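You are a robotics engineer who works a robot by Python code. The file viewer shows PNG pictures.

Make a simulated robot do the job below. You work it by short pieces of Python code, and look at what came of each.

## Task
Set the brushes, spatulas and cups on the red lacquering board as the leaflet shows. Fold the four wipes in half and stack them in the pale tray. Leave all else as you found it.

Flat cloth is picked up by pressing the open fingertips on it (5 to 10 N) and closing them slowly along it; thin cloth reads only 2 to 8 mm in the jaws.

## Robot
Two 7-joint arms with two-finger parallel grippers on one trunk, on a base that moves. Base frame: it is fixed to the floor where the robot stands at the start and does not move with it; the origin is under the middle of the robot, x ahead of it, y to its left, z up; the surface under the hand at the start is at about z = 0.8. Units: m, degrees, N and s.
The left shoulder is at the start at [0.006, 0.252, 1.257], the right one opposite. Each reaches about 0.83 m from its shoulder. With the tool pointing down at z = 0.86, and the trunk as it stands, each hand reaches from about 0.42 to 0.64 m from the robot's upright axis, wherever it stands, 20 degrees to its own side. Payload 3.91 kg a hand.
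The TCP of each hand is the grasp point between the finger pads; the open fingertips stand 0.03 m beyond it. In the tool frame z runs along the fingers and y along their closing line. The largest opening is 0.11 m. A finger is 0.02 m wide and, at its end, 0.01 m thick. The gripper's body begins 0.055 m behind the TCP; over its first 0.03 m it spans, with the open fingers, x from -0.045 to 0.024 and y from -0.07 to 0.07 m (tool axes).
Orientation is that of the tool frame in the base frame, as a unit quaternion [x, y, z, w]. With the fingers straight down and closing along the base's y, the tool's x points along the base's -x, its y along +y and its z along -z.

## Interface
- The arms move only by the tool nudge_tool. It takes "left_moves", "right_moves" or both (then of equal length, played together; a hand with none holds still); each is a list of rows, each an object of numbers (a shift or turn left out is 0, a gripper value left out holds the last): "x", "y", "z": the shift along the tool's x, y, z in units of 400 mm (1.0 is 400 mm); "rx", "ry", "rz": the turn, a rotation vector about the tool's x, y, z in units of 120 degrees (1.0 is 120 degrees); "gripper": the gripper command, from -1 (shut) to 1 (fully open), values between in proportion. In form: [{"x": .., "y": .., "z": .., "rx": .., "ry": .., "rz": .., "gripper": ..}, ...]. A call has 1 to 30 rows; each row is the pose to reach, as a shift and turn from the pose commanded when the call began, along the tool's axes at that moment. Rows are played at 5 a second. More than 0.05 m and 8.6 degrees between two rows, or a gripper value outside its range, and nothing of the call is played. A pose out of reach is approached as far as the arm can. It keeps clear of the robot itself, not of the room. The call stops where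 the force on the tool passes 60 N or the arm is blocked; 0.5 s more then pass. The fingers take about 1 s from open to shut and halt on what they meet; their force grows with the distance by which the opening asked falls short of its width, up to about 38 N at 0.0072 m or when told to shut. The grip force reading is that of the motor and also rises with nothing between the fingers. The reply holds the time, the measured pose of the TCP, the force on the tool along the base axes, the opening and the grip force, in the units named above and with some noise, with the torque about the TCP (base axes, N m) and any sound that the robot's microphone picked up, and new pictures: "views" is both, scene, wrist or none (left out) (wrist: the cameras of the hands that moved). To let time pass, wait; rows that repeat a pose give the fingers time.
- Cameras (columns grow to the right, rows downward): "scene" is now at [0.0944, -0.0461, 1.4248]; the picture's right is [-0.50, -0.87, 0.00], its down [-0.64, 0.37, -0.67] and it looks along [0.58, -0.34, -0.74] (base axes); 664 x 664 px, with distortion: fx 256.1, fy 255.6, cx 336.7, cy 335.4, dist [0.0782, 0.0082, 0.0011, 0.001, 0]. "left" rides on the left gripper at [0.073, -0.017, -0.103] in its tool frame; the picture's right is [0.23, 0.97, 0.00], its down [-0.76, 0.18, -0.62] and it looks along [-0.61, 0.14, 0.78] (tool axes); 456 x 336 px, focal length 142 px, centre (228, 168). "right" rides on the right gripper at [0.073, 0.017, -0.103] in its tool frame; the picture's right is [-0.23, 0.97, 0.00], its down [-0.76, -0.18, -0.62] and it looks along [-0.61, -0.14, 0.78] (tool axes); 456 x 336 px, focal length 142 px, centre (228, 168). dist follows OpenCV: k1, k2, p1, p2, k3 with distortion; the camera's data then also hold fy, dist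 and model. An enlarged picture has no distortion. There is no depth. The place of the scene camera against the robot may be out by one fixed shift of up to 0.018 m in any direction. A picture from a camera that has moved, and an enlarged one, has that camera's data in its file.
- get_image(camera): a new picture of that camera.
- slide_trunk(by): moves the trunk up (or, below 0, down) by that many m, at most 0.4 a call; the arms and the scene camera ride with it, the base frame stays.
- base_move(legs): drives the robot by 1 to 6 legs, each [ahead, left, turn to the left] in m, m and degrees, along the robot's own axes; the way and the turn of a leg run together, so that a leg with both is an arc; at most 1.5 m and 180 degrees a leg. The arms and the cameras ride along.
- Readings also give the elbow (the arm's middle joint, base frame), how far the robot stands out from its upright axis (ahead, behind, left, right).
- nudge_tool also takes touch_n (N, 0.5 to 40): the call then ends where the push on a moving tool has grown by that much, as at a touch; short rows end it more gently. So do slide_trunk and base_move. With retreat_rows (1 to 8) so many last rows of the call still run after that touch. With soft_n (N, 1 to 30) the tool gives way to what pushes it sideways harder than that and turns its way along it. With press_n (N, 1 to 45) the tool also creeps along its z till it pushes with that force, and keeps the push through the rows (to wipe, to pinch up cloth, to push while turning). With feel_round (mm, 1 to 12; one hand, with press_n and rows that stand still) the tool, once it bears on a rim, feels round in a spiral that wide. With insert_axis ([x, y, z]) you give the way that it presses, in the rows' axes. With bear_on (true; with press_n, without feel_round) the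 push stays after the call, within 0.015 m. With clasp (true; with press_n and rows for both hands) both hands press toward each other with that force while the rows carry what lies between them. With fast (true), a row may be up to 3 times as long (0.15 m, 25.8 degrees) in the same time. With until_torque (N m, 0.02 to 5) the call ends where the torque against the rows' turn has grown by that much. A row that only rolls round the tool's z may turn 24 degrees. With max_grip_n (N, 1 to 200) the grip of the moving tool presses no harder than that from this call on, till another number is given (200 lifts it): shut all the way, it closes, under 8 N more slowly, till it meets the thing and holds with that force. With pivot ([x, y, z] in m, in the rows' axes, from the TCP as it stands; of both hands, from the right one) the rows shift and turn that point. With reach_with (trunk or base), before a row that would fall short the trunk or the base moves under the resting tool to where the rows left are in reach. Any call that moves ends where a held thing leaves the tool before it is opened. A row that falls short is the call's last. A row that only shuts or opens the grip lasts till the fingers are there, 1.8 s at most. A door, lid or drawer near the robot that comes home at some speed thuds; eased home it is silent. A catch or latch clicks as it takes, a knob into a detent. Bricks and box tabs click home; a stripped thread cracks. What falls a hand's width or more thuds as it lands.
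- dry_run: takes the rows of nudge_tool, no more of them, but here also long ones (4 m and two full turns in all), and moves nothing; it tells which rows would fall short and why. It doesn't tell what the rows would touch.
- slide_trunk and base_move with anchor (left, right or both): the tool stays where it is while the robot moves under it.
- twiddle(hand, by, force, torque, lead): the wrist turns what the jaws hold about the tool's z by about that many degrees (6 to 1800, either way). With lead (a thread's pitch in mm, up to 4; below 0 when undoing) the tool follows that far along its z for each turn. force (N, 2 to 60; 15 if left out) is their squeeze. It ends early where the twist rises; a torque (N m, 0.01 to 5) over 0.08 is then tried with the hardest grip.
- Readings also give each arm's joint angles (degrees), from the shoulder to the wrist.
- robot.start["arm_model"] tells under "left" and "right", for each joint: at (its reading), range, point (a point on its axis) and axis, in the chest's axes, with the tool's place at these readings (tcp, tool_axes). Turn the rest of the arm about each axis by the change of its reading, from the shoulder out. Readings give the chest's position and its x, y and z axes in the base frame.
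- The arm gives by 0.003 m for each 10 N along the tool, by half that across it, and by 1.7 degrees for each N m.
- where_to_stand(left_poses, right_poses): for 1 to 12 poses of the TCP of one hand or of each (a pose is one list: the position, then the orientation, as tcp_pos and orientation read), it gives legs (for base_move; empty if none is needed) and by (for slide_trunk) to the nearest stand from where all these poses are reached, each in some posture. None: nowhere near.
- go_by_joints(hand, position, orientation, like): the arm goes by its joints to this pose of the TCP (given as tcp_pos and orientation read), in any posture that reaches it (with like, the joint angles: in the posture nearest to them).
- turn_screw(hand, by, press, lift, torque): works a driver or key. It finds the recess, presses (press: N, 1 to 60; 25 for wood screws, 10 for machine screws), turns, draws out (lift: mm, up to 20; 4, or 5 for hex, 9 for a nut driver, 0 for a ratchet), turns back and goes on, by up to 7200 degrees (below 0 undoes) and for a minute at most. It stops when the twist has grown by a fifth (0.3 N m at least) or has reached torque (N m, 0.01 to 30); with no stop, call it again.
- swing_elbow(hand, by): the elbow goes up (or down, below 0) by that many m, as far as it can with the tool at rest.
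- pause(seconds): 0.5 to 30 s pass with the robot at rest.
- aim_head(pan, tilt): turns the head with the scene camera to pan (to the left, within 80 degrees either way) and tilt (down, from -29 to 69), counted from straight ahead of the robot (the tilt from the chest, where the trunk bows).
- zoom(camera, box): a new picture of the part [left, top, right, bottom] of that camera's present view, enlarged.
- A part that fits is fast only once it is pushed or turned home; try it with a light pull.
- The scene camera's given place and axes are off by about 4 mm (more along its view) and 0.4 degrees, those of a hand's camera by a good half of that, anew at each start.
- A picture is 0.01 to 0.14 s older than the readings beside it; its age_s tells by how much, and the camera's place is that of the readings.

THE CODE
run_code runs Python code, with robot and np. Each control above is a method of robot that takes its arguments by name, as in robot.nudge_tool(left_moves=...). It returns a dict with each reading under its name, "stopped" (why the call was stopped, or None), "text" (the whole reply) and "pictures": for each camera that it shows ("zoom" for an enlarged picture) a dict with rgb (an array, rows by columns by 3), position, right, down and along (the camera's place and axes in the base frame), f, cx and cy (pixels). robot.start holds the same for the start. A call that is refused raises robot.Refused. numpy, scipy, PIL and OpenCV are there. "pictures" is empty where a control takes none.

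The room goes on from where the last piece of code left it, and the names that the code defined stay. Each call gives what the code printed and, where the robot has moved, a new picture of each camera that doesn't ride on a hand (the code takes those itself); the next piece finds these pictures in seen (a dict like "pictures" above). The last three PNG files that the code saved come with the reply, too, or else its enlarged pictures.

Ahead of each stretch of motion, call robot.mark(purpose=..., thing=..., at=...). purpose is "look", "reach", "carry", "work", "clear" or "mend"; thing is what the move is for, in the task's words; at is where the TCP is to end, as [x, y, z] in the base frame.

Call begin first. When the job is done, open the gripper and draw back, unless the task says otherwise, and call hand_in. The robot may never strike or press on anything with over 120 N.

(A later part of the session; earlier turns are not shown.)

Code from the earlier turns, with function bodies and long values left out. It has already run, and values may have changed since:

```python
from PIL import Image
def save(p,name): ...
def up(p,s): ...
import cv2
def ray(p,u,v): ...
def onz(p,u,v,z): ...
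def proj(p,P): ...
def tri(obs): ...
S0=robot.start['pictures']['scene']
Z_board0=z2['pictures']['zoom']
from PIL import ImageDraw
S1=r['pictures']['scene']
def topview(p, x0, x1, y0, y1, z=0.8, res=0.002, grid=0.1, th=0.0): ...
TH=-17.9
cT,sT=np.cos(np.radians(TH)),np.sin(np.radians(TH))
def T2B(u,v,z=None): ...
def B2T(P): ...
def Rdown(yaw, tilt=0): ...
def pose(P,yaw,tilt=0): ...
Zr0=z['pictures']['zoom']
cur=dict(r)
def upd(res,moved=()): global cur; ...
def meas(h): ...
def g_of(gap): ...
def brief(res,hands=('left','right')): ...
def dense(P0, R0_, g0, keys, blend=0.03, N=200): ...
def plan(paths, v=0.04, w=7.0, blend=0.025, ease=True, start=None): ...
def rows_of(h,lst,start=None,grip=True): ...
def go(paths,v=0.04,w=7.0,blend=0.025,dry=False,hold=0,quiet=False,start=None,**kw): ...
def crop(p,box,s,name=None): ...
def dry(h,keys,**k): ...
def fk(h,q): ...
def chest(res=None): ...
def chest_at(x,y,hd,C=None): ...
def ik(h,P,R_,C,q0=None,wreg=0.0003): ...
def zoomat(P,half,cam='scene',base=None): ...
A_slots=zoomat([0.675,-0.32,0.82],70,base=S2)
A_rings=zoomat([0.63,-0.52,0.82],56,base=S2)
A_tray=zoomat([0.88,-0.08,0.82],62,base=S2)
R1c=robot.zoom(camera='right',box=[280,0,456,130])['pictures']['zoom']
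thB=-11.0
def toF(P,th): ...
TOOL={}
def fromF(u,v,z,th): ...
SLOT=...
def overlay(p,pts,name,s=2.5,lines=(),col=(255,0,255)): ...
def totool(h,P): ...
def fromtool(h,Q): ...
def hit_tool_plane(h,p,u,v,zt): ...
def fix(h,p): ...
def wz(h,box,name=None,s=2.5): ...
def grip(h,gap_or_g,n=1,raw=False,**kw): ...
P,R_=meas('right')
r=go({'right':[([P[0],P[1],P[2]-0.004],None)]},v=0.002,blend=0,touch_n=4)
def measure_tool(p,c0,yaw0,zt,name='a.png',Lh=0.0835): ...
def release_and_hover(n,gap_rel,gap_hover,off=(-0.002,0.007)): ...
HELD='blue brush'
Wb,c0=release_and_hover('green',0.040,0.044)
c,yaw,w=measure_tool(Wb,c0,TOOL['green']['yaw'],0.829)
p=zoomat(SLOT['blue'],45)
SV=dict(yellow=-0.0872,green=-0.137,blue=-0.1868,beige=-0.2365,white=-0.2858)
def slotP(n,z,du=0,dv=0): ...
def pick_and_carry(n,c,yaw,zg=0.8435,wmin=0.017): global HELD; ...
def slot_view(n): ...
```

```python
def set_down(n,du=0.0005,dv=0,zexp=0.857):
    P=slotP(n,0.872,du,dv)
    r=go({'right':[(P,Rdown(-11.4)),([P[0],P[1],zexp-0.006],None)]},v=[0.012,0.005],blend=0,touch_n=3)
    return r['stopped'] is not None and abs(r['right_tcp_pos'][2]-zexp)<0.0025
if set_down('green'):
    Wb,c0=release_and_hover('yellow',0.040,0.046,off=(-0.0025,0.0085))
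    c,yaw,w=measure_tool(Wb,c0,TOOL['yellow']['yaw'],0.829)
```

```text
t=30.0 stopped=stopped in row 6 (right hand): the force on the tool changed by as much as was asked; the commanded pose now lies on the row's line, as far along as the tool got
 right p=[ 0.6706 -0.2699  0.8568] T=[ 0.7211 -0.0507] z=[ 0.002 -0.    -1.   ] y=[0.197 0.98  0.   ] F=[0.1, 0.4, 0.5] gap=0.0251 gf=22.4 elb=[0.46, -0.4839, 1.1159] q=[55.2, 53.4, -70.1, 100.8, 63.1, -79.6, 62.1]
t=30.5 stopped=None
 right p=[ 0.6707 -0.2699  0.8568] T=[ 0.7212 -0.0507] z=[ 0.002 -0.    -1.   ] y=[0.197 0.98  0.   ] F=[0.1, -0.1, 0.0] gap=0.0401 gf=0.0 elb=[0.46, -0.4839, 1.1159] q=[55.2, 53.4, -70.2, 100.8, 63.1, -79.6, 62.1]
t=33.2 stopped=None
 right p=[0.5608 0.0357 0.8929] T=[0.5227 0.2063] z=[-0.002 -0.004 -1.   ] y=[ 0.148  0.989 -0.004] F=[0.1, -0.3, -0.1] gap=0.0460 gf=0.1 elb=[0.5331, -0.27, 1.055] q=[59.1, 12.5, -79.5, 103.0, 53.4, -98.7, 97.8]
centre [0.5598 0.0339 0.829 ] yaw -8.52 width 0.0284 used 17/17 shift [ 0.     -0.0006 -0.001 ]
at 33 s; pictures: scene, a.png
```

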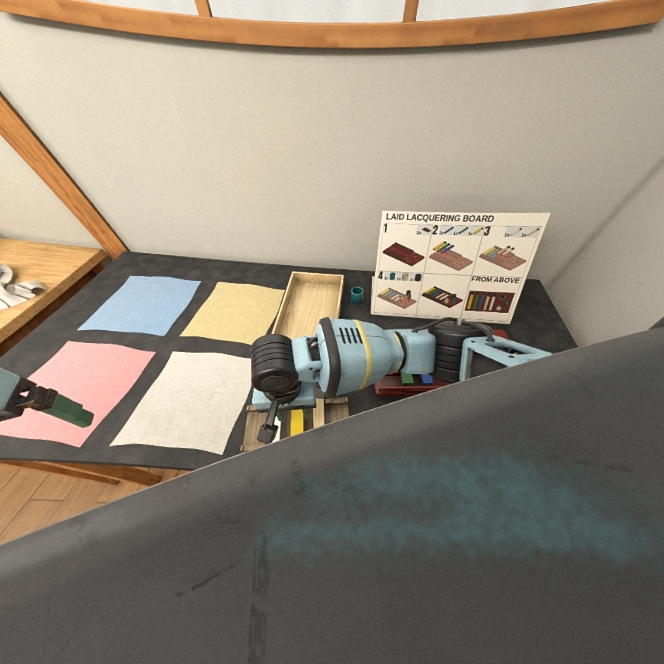

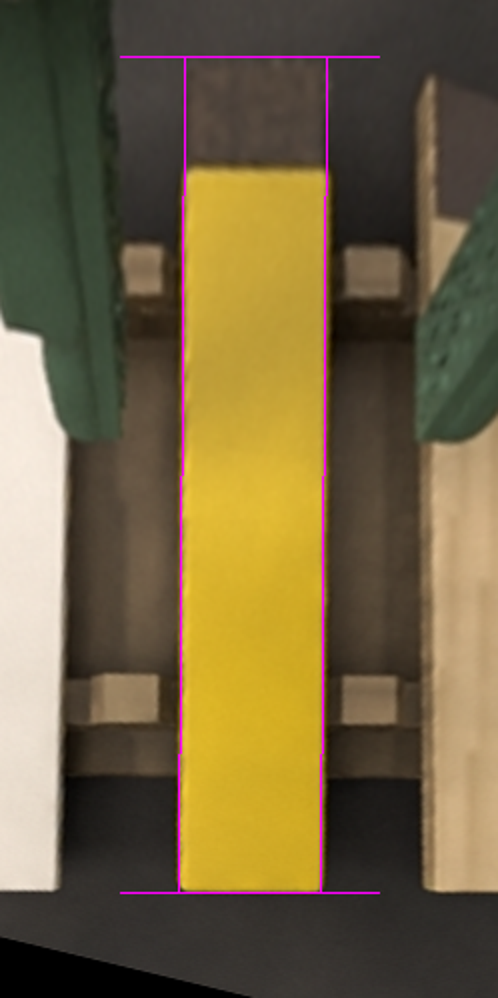

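```python
def pick_and_carry(n,c,yaw,zg=0.8435,wmin=0.017,gap=None):
    global HELD
    HELD=n+(' spatula' if n in('white','beige') else ' brush')
    go({'right':[([c[0],c[1],0.875],Rdown(yaw),g_of(gap) if gap else None),([c[0],c[1],zg],None)]},v=[0.012 if gap else 0.025,0.025],blend=0.01)
    r=grip('right',-1,raw=True,max_grip_n=22)
    if not wmin<r['right_finger_gap']<0.031: print('GRIP?');return
    s=slotP(n,0.886,0.0005);P,_=meas('right')
    robot.mark(purpose='carry',thing=HELD,at=[float(s[0]),float(s[1]),0.857])
    go({'right':[([P[0],P[1],0.92],None),([s[0]-0.01,s[1]+0.03,0.925],Rdown(-11.4)),(s,None)]},v=0.045,blend=0.02)
    return slot_view(n)
Wp=pick_and_carry('yellow',c,yaw,gap=0.041)
```

```text
t=34.8 stopped=None
 right p=[0.56   0.0335 0.8439] T=[0.5226 0.204 ] z=[-0.002  0.006 -1.   ] y=[0.146 0.989 0.006] F=[0.1, 0.2, 0.1] gap=0.0401 gf=0.1 elb=[0.5191, -0.273, 1.0381] q=[55.4, 12.9, -81.9, 98.4, 49.1, -92.7, 94.9]
t=36.0 stopped=None
 right p=[0.5599 0.0334 0.8438] T=[0.5225 0.2039] z=[-0.002  0.006 -1.   ] y=[0.146 0.989 0.006] F=[0.0, 0.2, 0.1] gap=0.0279 gf=22.3 elb=[0.5191, -0.273, 1.0381] q=[55.4, 12.9, -81.9, 98.4, 49.0, -92.6, 94.9]
t=38.5 stopped=None
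 right p=[ 0.6802 -0.2215  0.8865] T=[ 0.7154 -0.0017] z=[ 0.004 -0.002 -1.   ] y=[ 0.193  0.981 -0.002] F=[0.1, 0.1, -0.1] gap=0.0279 gf=22.2 elb=[0.484, -0.458, 1.1089] q=[58.2, 47.4, -68.5, 101.9, 62.7, -86.4, 66.6]
at 38 s; pictures: scene, a.png
```

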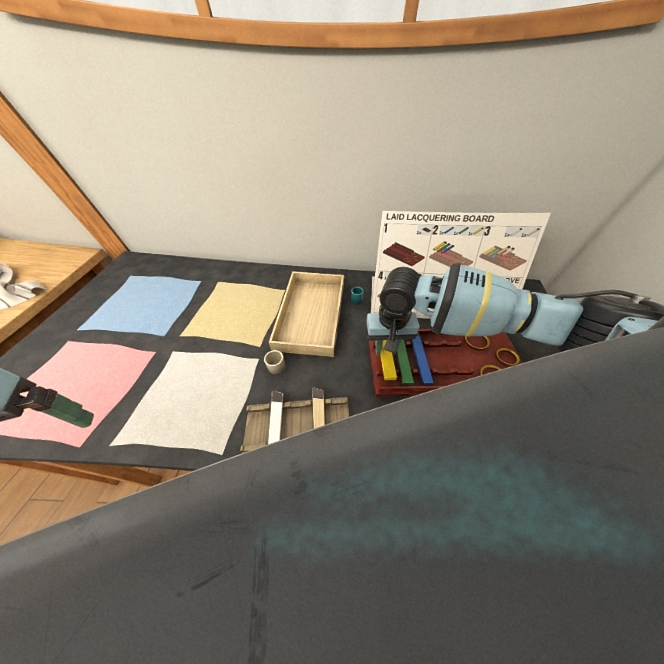

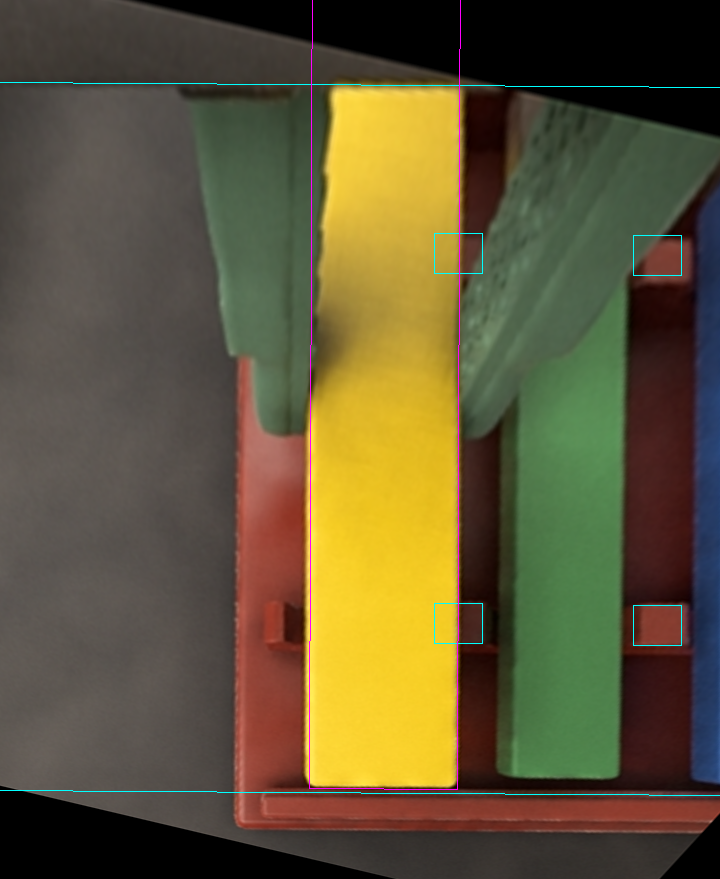

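```python
if set_down('yellow',zexp=0.8578):
    Wb,c0=release_and_hover('white',0.040,0.044,off=(-0.002,0.009))
    c,yaw,w=measure_tool(Wb,c0,TOOL['white']['yaw'],0.8245)
```

```text
t=40.5 stopped=stopped in row 5 (right hand): the force on the tool changed by as much as was asked; the commanded pose now lies on the row's line, as far along as the tool got
 right p=[ 0.6804 -0.2205  0.8579] T=[ 0.7152 -0.0007] z=[-0.006 -0.001 -1.   ] y=[ 0.203  0.979 -0.003] F=[-0.1, 0.3, 0.6] gap=0.0279 gf=22.7 elb=[0.484, -0.452, 1.1011] q=[57.0, 46.0, -70.7, 98.3, 61.5, -83.0, 66.1]
t=41.0 stopped=None
 right p=[ 0.6804 -0.2205  0.8579] T=[ 0.7152 -0.0007] z=[-0.004 -0.002 -1.   ] y=[ 0.203  0.979 -0.002] F=[0.1, -0.1, 0.2] gap=0.0401 gf=0.1 elb=[0.484, -0.452, 1.1011] q=[57.0, 46.0, -70.7, 98.3, 61.5, -83.0, 66.1]
t=43.7 stopped=None
 right p=[0.5668 0.0848 0.8936] T=[0.5133 0.2549] z=[ 0.002  0.002 -1.   ] y=[0.142 0.99  0.002] F=[0.1, 0.3, 0.0] gap=0.0429 gf=0.1 elb=[0.5351, -0.2208, 1.059] q=[60.4, 4.2, -79.7, 93.8, 52.8, -97.9, 96.6]
centre [0.5668 0.0847 0.8245] yaw -8.53 width 0.0244 used 17/17 shift [-0.0004 -0.0006 -0.001 ]
at 44 s; pictures: scene, a.png
```

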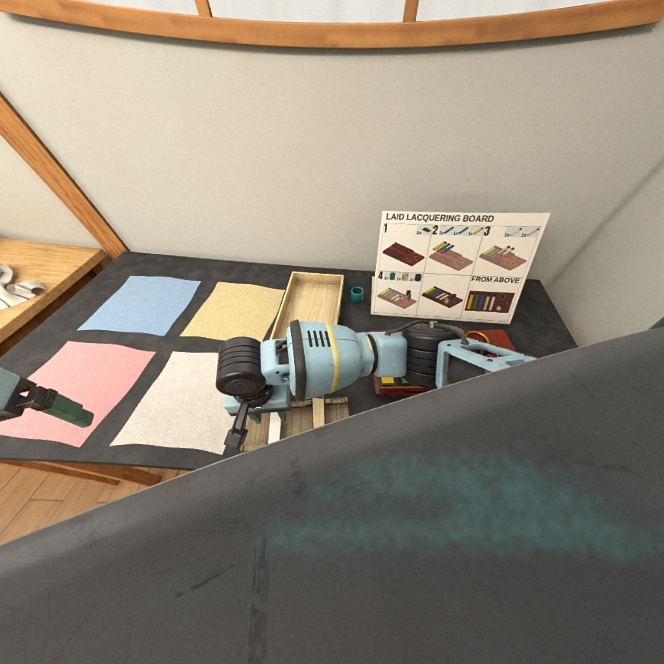

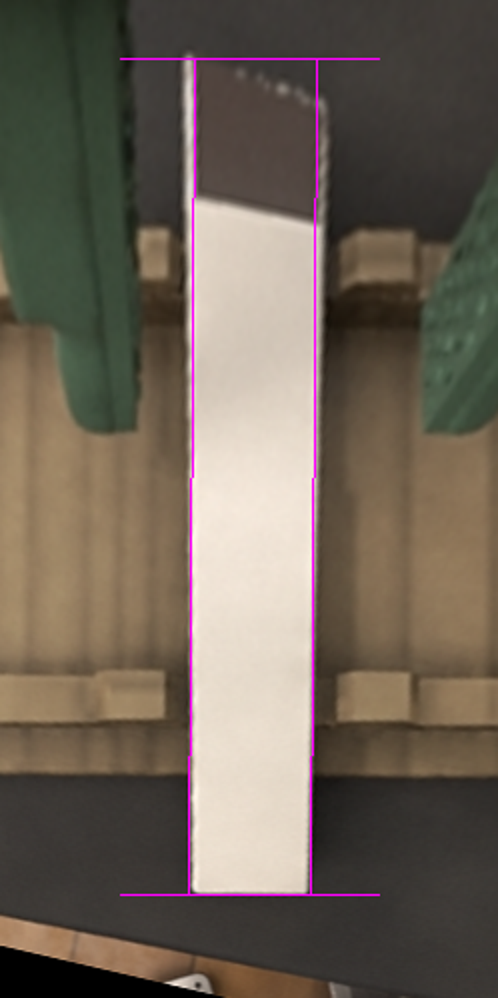

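```python
Wp=pick_and_carry('white',c,yaw,zg=0.843)
print('elbow T',B2T(cur['right_elbow']))
```

```text
t=44.9 stopped=None
 right p=[0.5677 0.0849 0.8428] T=[0.5141 0.2553] z=[ 0.002  0.002 -1.   ] y=[0.148 0.989 0.002] F=[0.0, -0.1, 0.3] gap=0.0429 gf=0.0 elb=[0.524, -0.221, 1.0449] q=[57.6, 4.0, -83.2, 88.0, 49.8, -91.3, 94.7]
t=46.3 stopped=None
 right p=[0.5676 0.085  0.8428] T=[0.514  0.2553] z=[ 0.002  0.002 -1.   ] y=[0.148 0.989 0.002] F=[0.1, 0.2, 0.2] gap=0.0247 gf=22.2 elb=[0.524, -0.221, 1.0449] q=[57.6, 4.0, -83.2, 88.1, 49.7, -91.3, 94.8]
t=49.7 stopped=None
 right p=[ 0.6408 -0.4162  0.8866] T=[ 0.7377 -0.1991] z=[-0.003 -0.006 -1.   ] y=[ 0.201  0.98  -0.006] F=[0.0, 0.2, -0.1] gap=0.0247 gf=22.6 elb=[0.385, -0.5531, 1.1779] q=[49.9, 73.8, -64.9, 102.7, 72.7, -72.6, 45.5]
elbow T [ 0.5364 -0.408   1.1779]
at 50 s; pictures: scene, a.png
```

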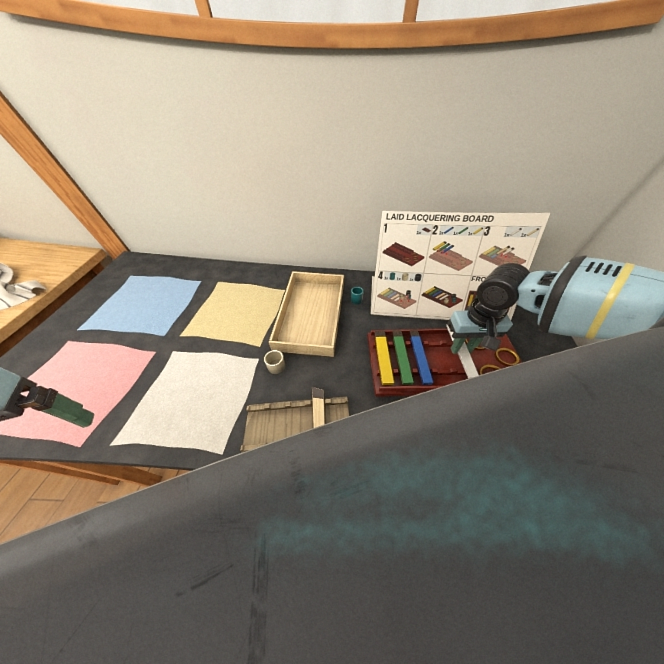

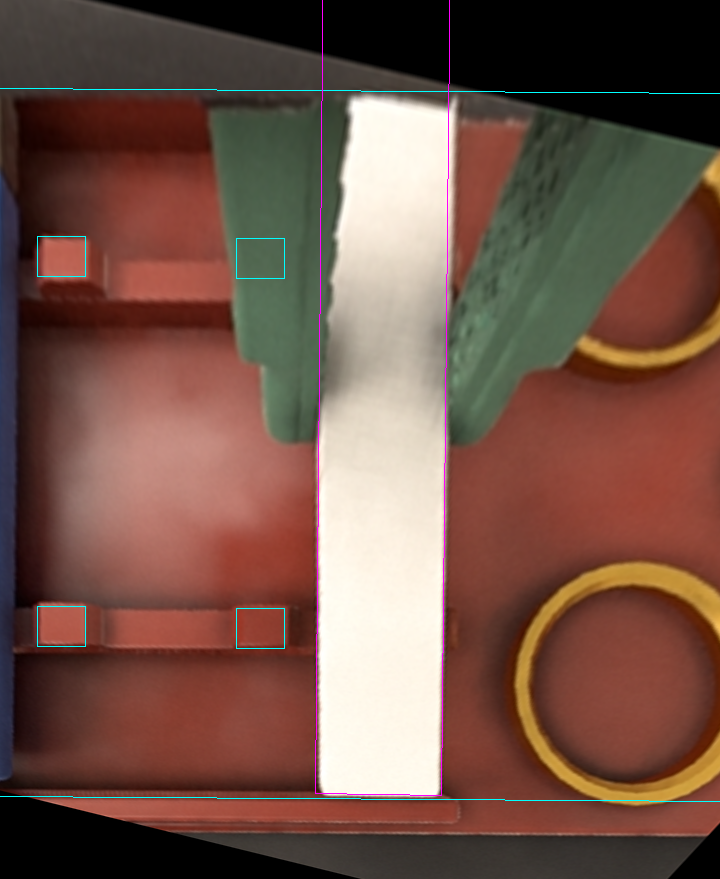

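```python
Wrings=wz('right',[40,40,240,190],'b.png')
if set_down('white',zexp=0.857):
    Wb,c0=release_and_hover('beige',0.040,0.044,off=(-0.0025,0.007))
    c,yaw,w=measure_tool(Wb,c0,TOOL['beige']['yaw'],0.8245)
```

```text
t=51.9 stopped=stopped in row 6 (right hand): the force on the tool changed by as much as was asked; the commanded pose now lies on the row's line, as far along as the tool got
 right p=[ 0.6415 -0.4149  0.8562] T=[ 0.738  -0.1976] z=[ 0.     0.002 -1.   ] y=[0.193 0.981 0.002] F=[0.2, -0.1, 0.3] gap=0.0247 gf=22.6 elb=[0.3911, -0.5479, 1.1682] q=[49.5, 71.8, -68.3, 99.4, 71.5, -68.4, 44.6]
t=52.5 stopped=None
 right p=[ 0.6414 -0.4147  0.8561] T=[ 0.7378 -0.1975] z=[ 0.     0.002 -1.   ] y=[0.193 0.981 0.002] F=[0.1, -0.1, 0.2] gap=0.0397 gf=0.1 elb=[0.3911, -0.5479, 1.1682] q=[49.5, 71.8, -68.3, 99.4, 71.5, -68.4, 44.6]
t=55.5 stopped=None
 right p=[ 0.5533 -0.0164  0.8941] T=[0.5316 0.1545] z=[-0.002  0.002 -1.   ] y=[0.15  0.989 0.002] F=[0.2, 0.3, 0.2] gap=0.0428 gf=0.0 elb=[0.5179, -0.321, 1.0482] q=[55.5, 21.2, -76.5, 111.9, 52.3, -100.0, 96.3]
centre [ 0.5526 -0.0159  0.8245] yaw -8.46 width 0.0244 used 17/17 shift [-0.0003  0.0002 -0.001 ]
at 55 s; pictures: scene, b.png, a.png
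```

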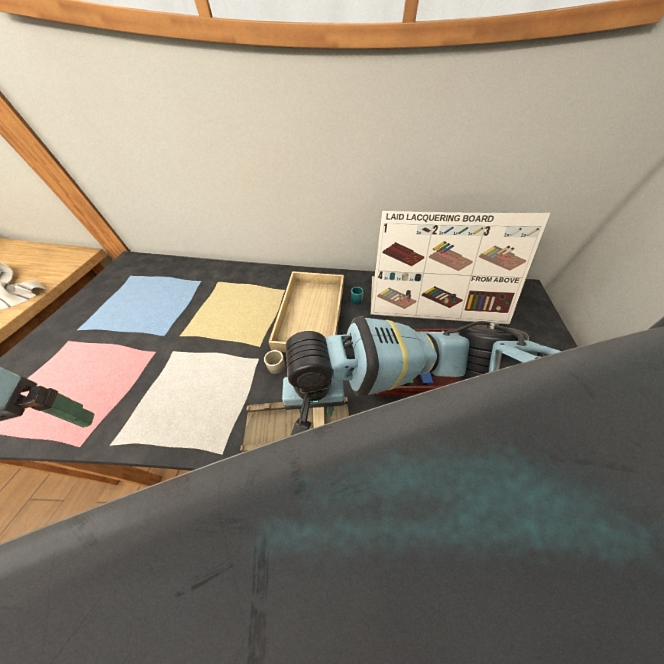

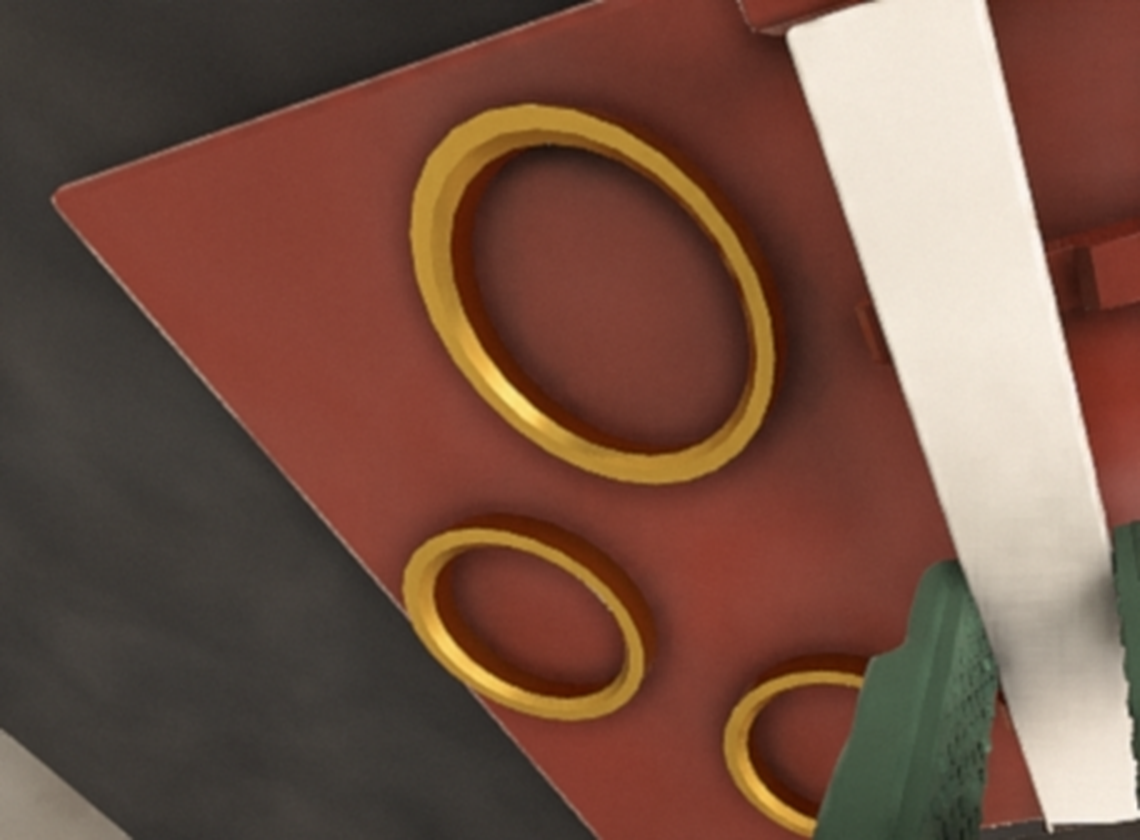

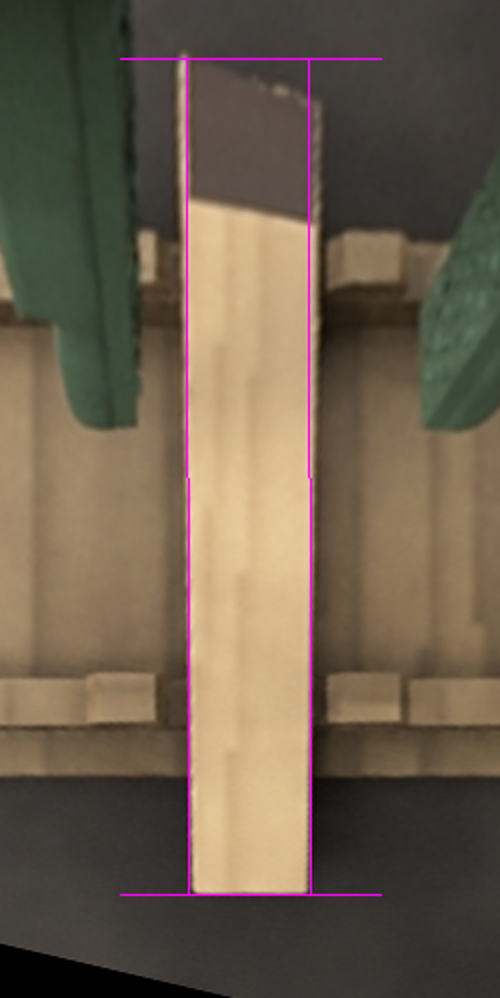

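```python
Wp=pick_and_carry('beige',c,yaw,zg=0.843)
S4=robot.get_image(camera='scene')['pictures']['scene']
C_cups=zoomat([0.85,-0.1,0.83],62,base=S4);save(C_cups,'b.png')
C_teal=zoomat([0.95,-0.225,0.83],28,base=S4);save(C_teal,'c.png')
C_beige=zoomat([0.73,0.07,0.83],28,base=S4)
```

```text
t=56.5 stopped=None
 right p=[ 0.5533 -0.0156  0.8424] T=[0.5313 0.1552] z=[ 0.004 -0.002 -1.   ] y=[ 0.15   0.989 -0.002] F=[0.1, 0.2, 0.4] gap=0.0428 gf=0.1 elb=[0.506, -0.3197, 1.035] q=[52.7, 20.9, -80.4, 106.1, 47.7, -93.4, 94.0]
t=57.9 stopped=None
 right p=[ 0.5529 -0.0164  0.8427] T=[0.5312 0.1543] z=[ 0.004 -0.002 -1.   ] y=[ 0.148  0.989 -0.002] F=[0.3, 0.1, 0.4] gap=0.0247 gf=22.0 elb=[0.5059, -0.321, 1.035] q=[52.6, 21.1, -80.4, 106.3, 47.7, -93.4, 94.0]
t=60.7 stopped=None
 right p=[ 0.651  -0.3678  0.8851] T=[ 0.7325 -0.1499] z=[ 0.     0.004 -1.   ] y=[0.197 0.98  0.004] F=[0.1, 0.3, -0.1] gap=0.0247 gf=22.3 elb=[0.406, -0.5369, 1.1579] q=[50.9, 68.0, -64.4, 104.2, 69.6, -76.2, 51.4]
at 61 s; pictures: scene, a.png, b.png, c.png
```

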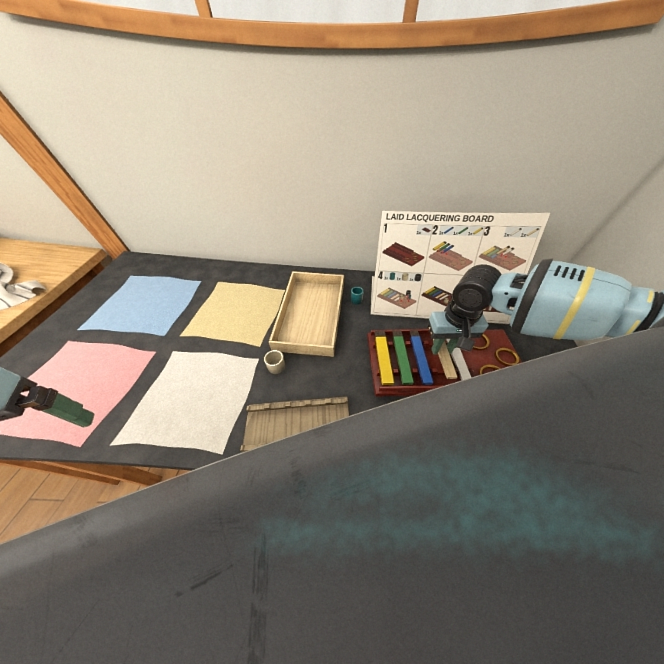

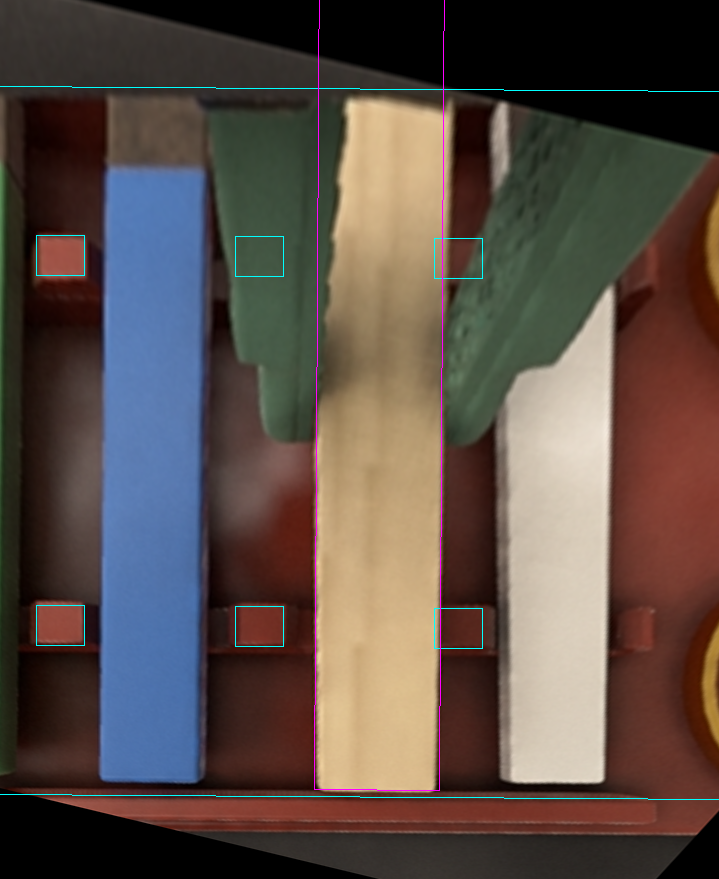

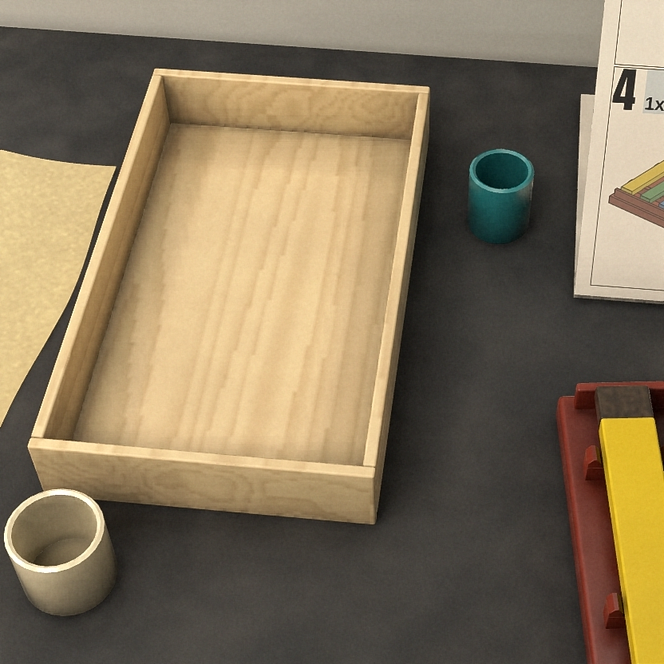

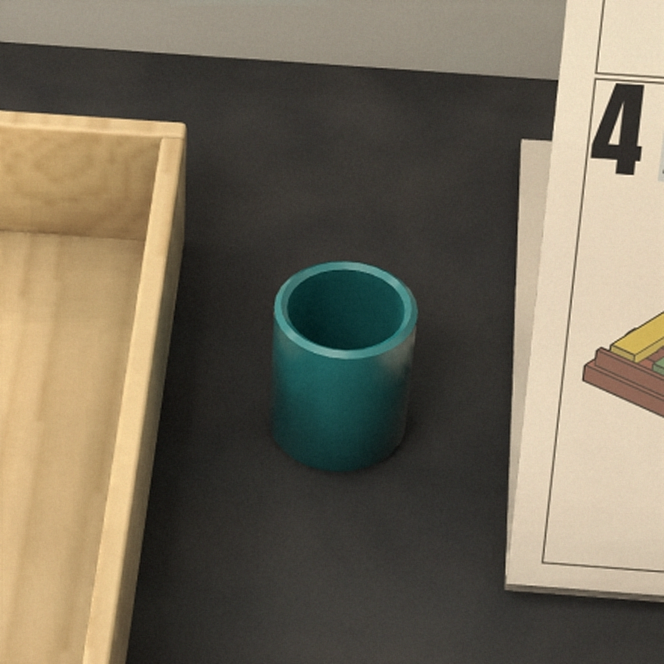

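```python
ok=set_down('beige',zexp=0.8565);print(ok)
def pt(n,obs):
    X,e=tri(obs);print(n,X,'T',B2T(X),'%.4f'%max(e));return X
teal=pt('teal rim',[(C_teal,346,310),(A_tray,570,279)])
print(' dia',np.linalg.norm(onz(C_teal,274,312,teal[2])-onz(C_teal,418,310,teal[2])),'front bottom',B2T(onz(C_teal,338,472,0.8)))
beige=pt('beige rim',[(C_cups,55,530),(A_tray,96,402),(Zr0,902/2.5,581/2.5)])
print(' dia',np.linalg.norm(onz(C_cups,4,533,beige[2])-onz(C_cups,106,527,beige[2])),'front bottom',B2T(onz(C_cups,62,615,0.8)))
black=pt('black rim',[(A_slots,253,518),(Z_board0,293,448),(R1c,340/2.5,150/2.5)])
pt('leaf BL',[(C_teal,505,585),(A_tray,598,406)]);pt('leaf TL',[(S1,521,218),(S4,382,210)]);pt('leaf TR',[(S0,386,198),(S4,549,213)]);pt('leaf BR',[(S1,644,369),(S4,511,324)])
TR={}
for n,a,b in (('NL',(28,443),(95,345)),('NR',(374,477),(368,456)),('FR',(430,88),(527,200)),('FL',(155,69),(291,123)),('NRb',(376,524),(350,505)),('FLfloor',(170,123),(285,173))):
    TR[n]=pt('tray '+n,[(C_cups,*a),(A_tray,*b)])
topview(Wrings,0.6,0.82,-0.47,-0.29,z=0.827,res=0.00025,grid=0.01,th=thB).save('a.png')
topview(A_rings,0.6,0.82,-0.47,-0.29,z=0.827,res=0.00025,grid=0.01,th=thB).save('b.png')
```

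```text
t=62.8 stopped=stopped in row 6 (right hand): the force on the tool changed by as much as was asked; the commanded pose now lies on the row's line, as far along as the tool got
 right p=[ 0.6514 -0.3667  0.8565] T=[ 0.7326 -0.1487] z=[-0.003 -0.006 -1.   ] y=[ 0.199  0.98  -0.006] F=[0.2, 0.0, 0.4] gap=0.0247 gf=22.2 elb=[0.4101, -0.5301, 1.1441] q=[48.9, 65.6, -65.4, 101.1, 67.1, -73.9, 51.2]
True
teal rim [ 0.9365 -0.2229  0.8499] T [0.9597 0.0757 0.8499] 0.0009
 dia 0.039600639643845116 front bottom [0.9475 0.0734 0.8   ]
beige rim [0.7347 0.0635 0.849 ] T [0.6796 0.2863 0.849 ] 0.0027
 dia 0.04988218724617969 front bottom [0.6615 0.2855 0.8   ]
black rim [ 0.5011 -0.2409  0.8508] T [ 0.5509 -0.0753  0.8508] 0.0034
leaf BL [ 0.8714 -0.2538  0.8003] T [0.9072 0.0263 0.8003] 0.0006
leaf TL [ 1.0159 -0.3018  1.0607] T [1.0594 0.0251 1.0607] 0.0010
leaf TR [ 0.89   -0.714   1.0541] T [ 1.0664 -0.4059  1.0541] 0.0008
leaf BR [ 0.7219 -0.6373  0.8185] T [ 0.8829 -0.3846  0.8185] 0.0001
tray NL [0.8041 0.074  0.8357] T [0.7424 0.3176 0.8357] 0.0013
tray NR [ 0.7342 -0.0988  0.8461] T [0.729  0.1316 0.8461] 0.0007
tray FR [ 1.0197 -0.198   0.8524] T [1.0312 0.125  0.8524] 0.0012
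tray FL [ 1.0813 -0.0288  0.8503] T [1.0378 0.305  0.8503] 0.0010
tray NRb [ 0.7324 -0.0987  0.8052] T [0.7273 0.1312 0.8052] 0.0011
tray FLfloor [ 1.0685 -0.0325  0.815 ] T [1.0268 0.2975 0.815 ] 0.0009
at 63 s; pictures: scene, a.png, b.png
```

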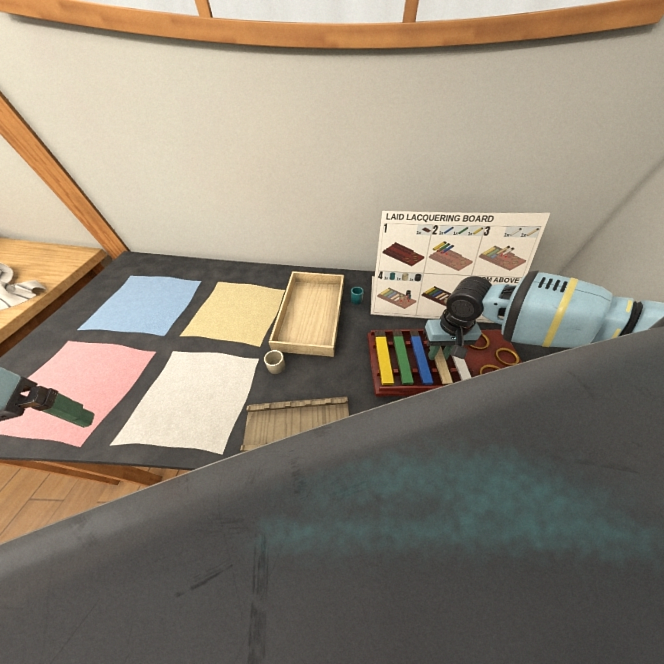

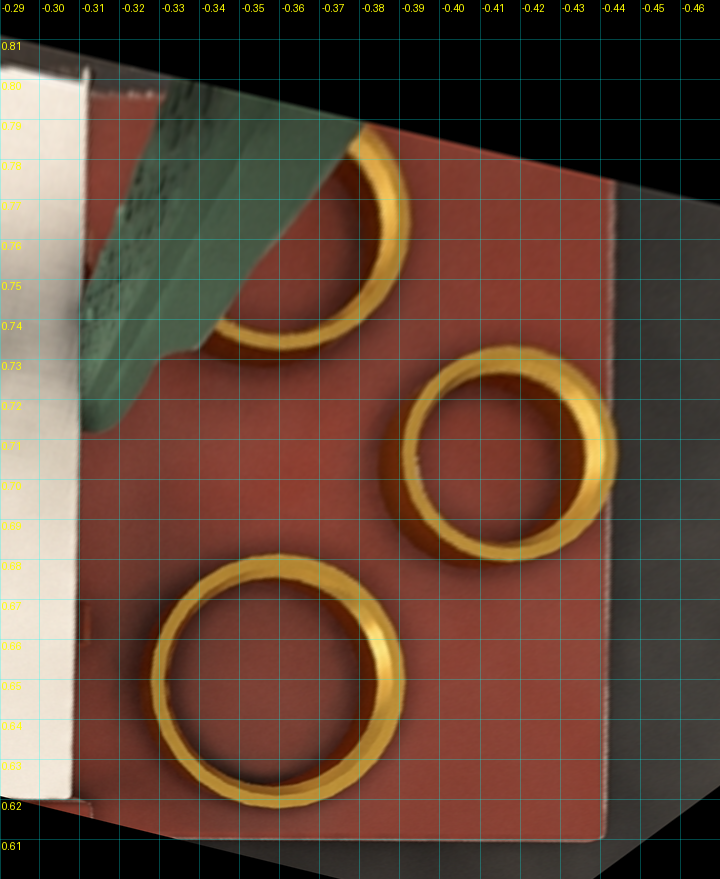

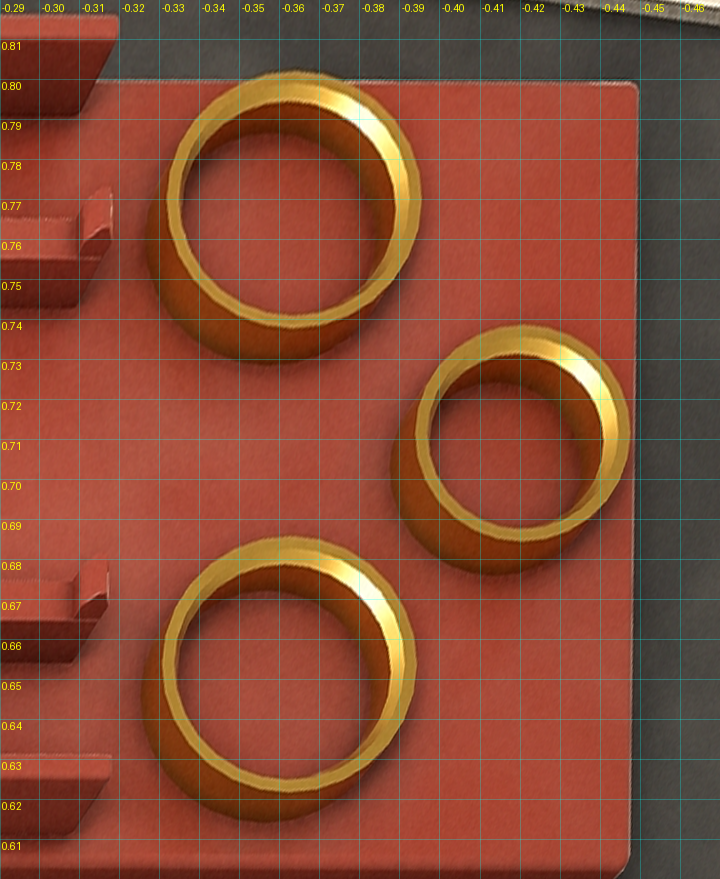

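```python
RING=dict(beige=fromF(0.6497,-0.3596,0.817,thB),teal=fromF(0.7065,-0.4175,0.817,thB),black=fromF(0.7645,-0.361,0.817,thB));print(RING)
Rt=Rdown(TH,42);zt_=Rt.apply([0,0,1])
cupT=T2B(0.962,0.0757+0.004,0.836)
Pg=cupT-0.015*zt_;Ph=Pg-0.075*zt_+[0,0,0.0]
P,_=meas('right')
keys=[([P[0],P[1],0.925],None),(Ph-0.03*np.array([cT,sT,0])+[0,0,0.035],Rt,g_of(0.055)),(Ph,None)]
go({'right':keys},v=0.045,blend=0.02,dry=True)
go({'right':keys+[(Pg,None),(Pg+[0,0,0.05],None)]},v=0.045,blend=0.02,dry=True)
C=chest()
for n,(P_,R_) in dict(grasp=(Pg,Rt),ring=(RING['teal']+[0,0,0.036]-0.015*Rdown(-20,42).apply([0,0,1]),Rdown(-20,42)),ring0=(RING['teal']+[0,0,0.036]-0.015*Rdown(-35,42).apply([0,0,1]),Rdown(-35,42))).items():
    q,e,a,pts=ik('right',P_,R_,C,q0=cur['right_joint angles']);print(n,q.round(0),e,a,'elbowT',B2T(pts[3]),'wristT',B2T(pts[5]))
```

```text
{'beige': array([ 0.5691, -0.477 ,  0.817 ]), 'teal': array([ 0.6139, -0.5446,  0.817 ]), 'black': array([ 0.6816, -0.5002,  0.817 ])}
rows 11 every row is in reach
rows 13 every row is in reach
grasp [ 66.  20. -75.  48.  23. -51.  72.] 3.8743325280721166e-05 0.006895308122770459 elbowT [ 0.6208 -0.1269  1.0931] wristT [0.8248 0.0796 0.9884]
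ring [ 38.  92. -83. 110.  -3. -35. 112.] 3.8849904202720775e-05 0.026589602096753137 elbowT [ 0.4731 -0.4583  1.2449] wristT [ 0.6146 -0.3246  1.0054]
ring0 [ 35.  89. -77. 112.   7. -50. 115.] 2.7226049063025374e-05 0.017841873706150767 elbowT [ 0.4828 -0.4524  1.2283] wristT [ 0.6205 -0.2893  1.0054]
at 63 s; pictures: scene
```

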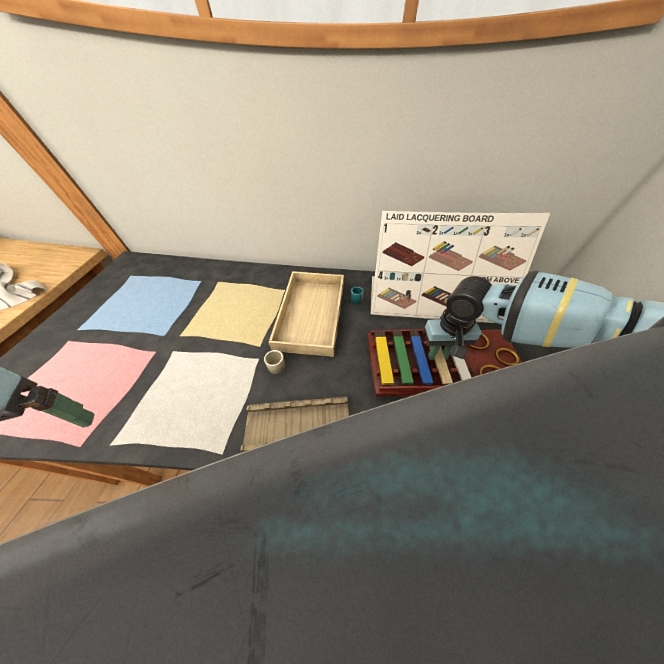

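```python
P,_=meas('right')
robot.mark(purpose='clear',thing='beige spatula',at=[float(P[0]),float(P[1]),0.925])
grip('right',0.040)
robot.mark(purpose='reach',thing='teal cup',at=[float(x) for x in Pg])
r=go({'right':keys},v=0.045,blend=0.02)
Wc=wz('right',[150,60,310,190])
def circle(c,r,n=40): 
    a=np.linspace(0,2*np.pi,n);return np.array(c)+np.stack([r*np.cos(a),r*np.sin(a),0*a],1)
overlay(Wc,[],'a.png',lines=[circle([cupT[0],cupT[1],0.85],0.02),circle([cupT[0],cupT[1],0.80],0.02)])
p=zoomat([0.92,-0.22,0.86],55);save(p,'b.png')
```

```text
t=63.3 stopped=None
 right p=[ 0.6514 -0.3667  0.8565] T=[ 0.7326 -0.1487] z=[-0.003 -0.006 -1.   ] y=[ 0.199  0.98  -0.006] F=[0.1, 0.2, 0.2] gap=0.0397 gf=0.0 elb=[0.4101, -0.5301, 1.1441] q=[48.9, 65.6, -65.4, 101.1, 67.1, -73.9, 51.2]
t=65.9 stopped=None
 right p=[ 0.8818 -0.2006  0.9034] T=[0.9008 0.0801] z=[ 0.635 -0.205 -0.744] y=[0.308 0.951 0.002] F=[-0.1, 1.4, -0.1] gap=0.0547 gf=0.1 elb=[0.535, -0.3661, 1.093] q=[62.9, 29.4, -69.9, 74.9, 20.4, -68.5, 75.1]
at 66 s; pictures: scene, a.png, b.png
```

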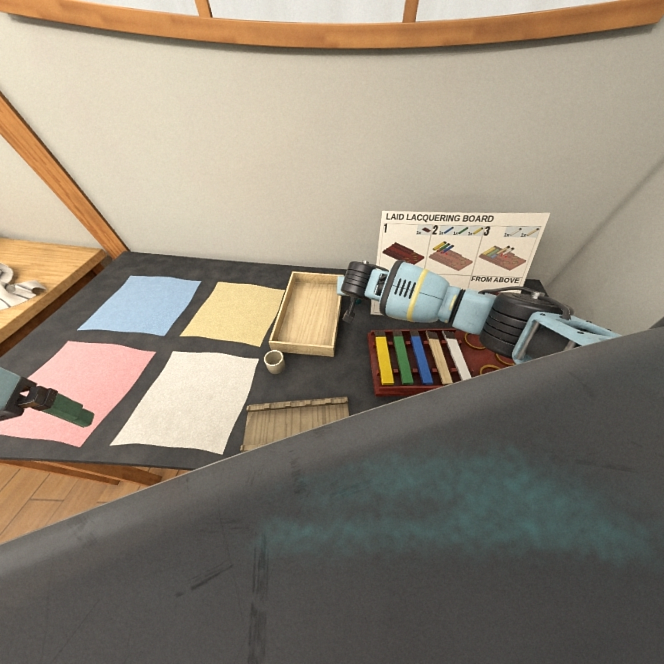

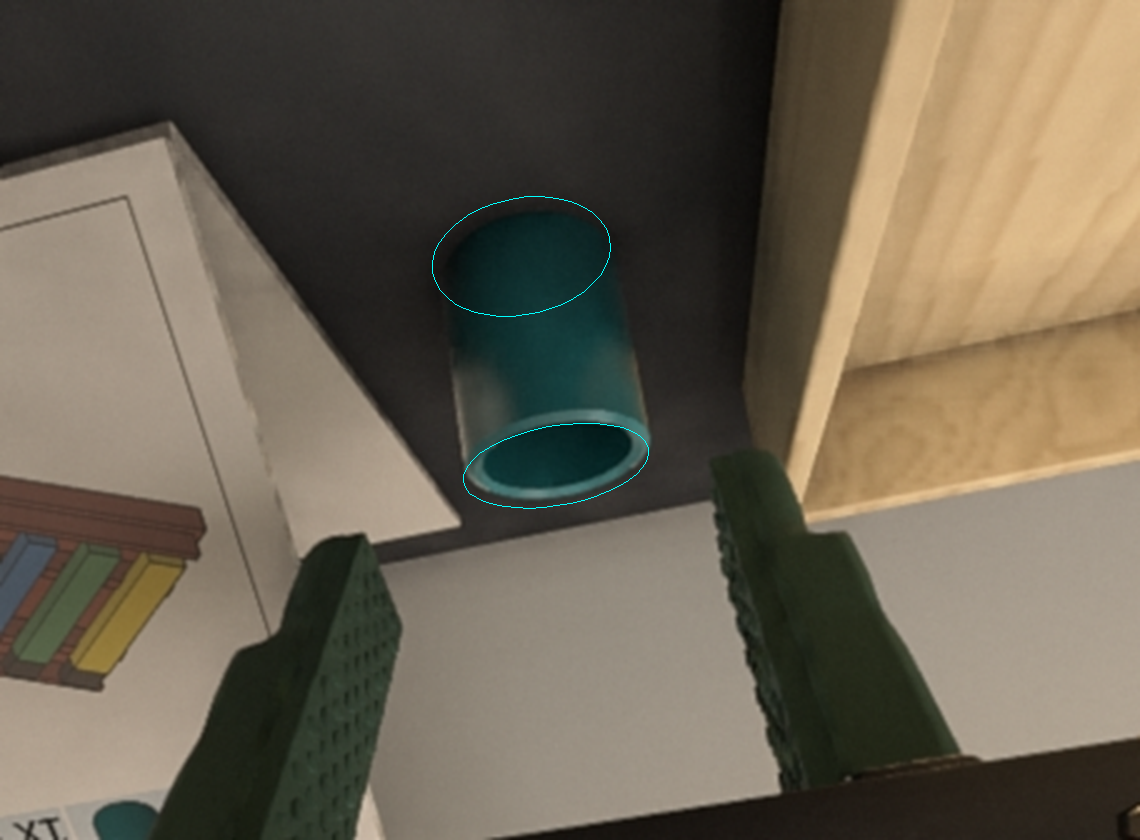

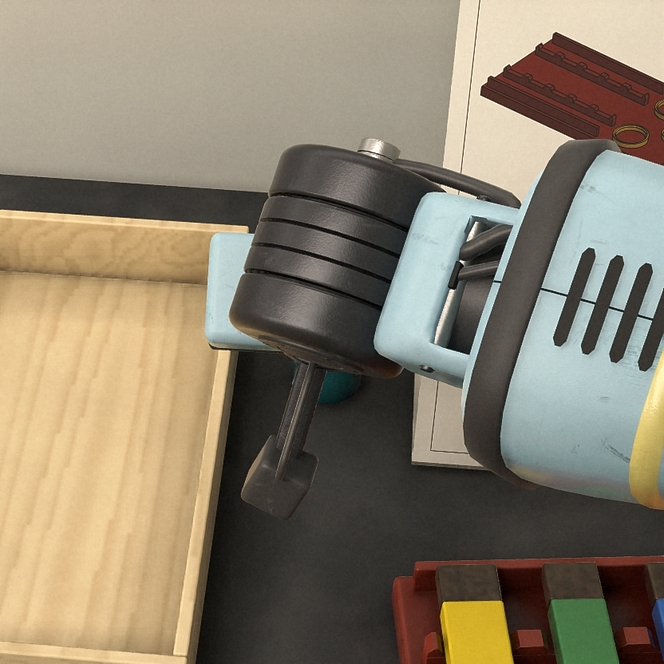

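```python
print('leaf BL',B2T(onz(Wc,165/2.5,139/2.5,0.803)),'rim',[B2T(onz(Wc,557/2.5,454/2.5,z)) for z in(0.846,0.848,0.85)],'bottom',B2T(onz(Wc,535/2.5,211/2.5,0.8)))
Pg=T2B(0.9625,0.0803,0.8345)-0.014*zt_
r=go({'right':[(Pg,None)]},v=0.02,blend=0.012)
Wc2=wz('right',[150,60,310,190]);overlay(Wc2,[fromtool('right',[0,0,0.014])],'a.png',lines=[circle(T2B(0.9625,0.0803,0.848),0.02),circle(T2B(0.9625,0.0803,0.8),0.02)])
print(tri([(Wc,557/2.5,454/2.5),(C_teal,346,310)]))
```

```text
leaf BL [0.9038 0.0295 0.803 ] rim [array([0.9631, 0.0803, 0.846 ]), array([0.9589, 0.0807, 0.848 ]), array([0.9546, 0.0811, 0.85  ])] bottom [0.9472 0.0856 0.8   ]
t=67.6 stopped=None
 right p=[ 0.9321 -0.2164  0.8451] T=[0.9535 0.0806] z=[ 0.635 -0.203 -0.745] y=[0.307 0.952 0.003] F=[-0.3, 1.1, -0.1] gap=0.0547 gf=0.0 elb=[0.5482, -0.306, 1.086] q=[63.7, 18.8, -69.5, 46.5, 20.8, -51.1, 68.6]
(array([ 0.9462, -0.2246,  0.8424]), [0.002570649829712957, 0.0025706498297130512])
at 68 s; pictures: scene, a.png
```

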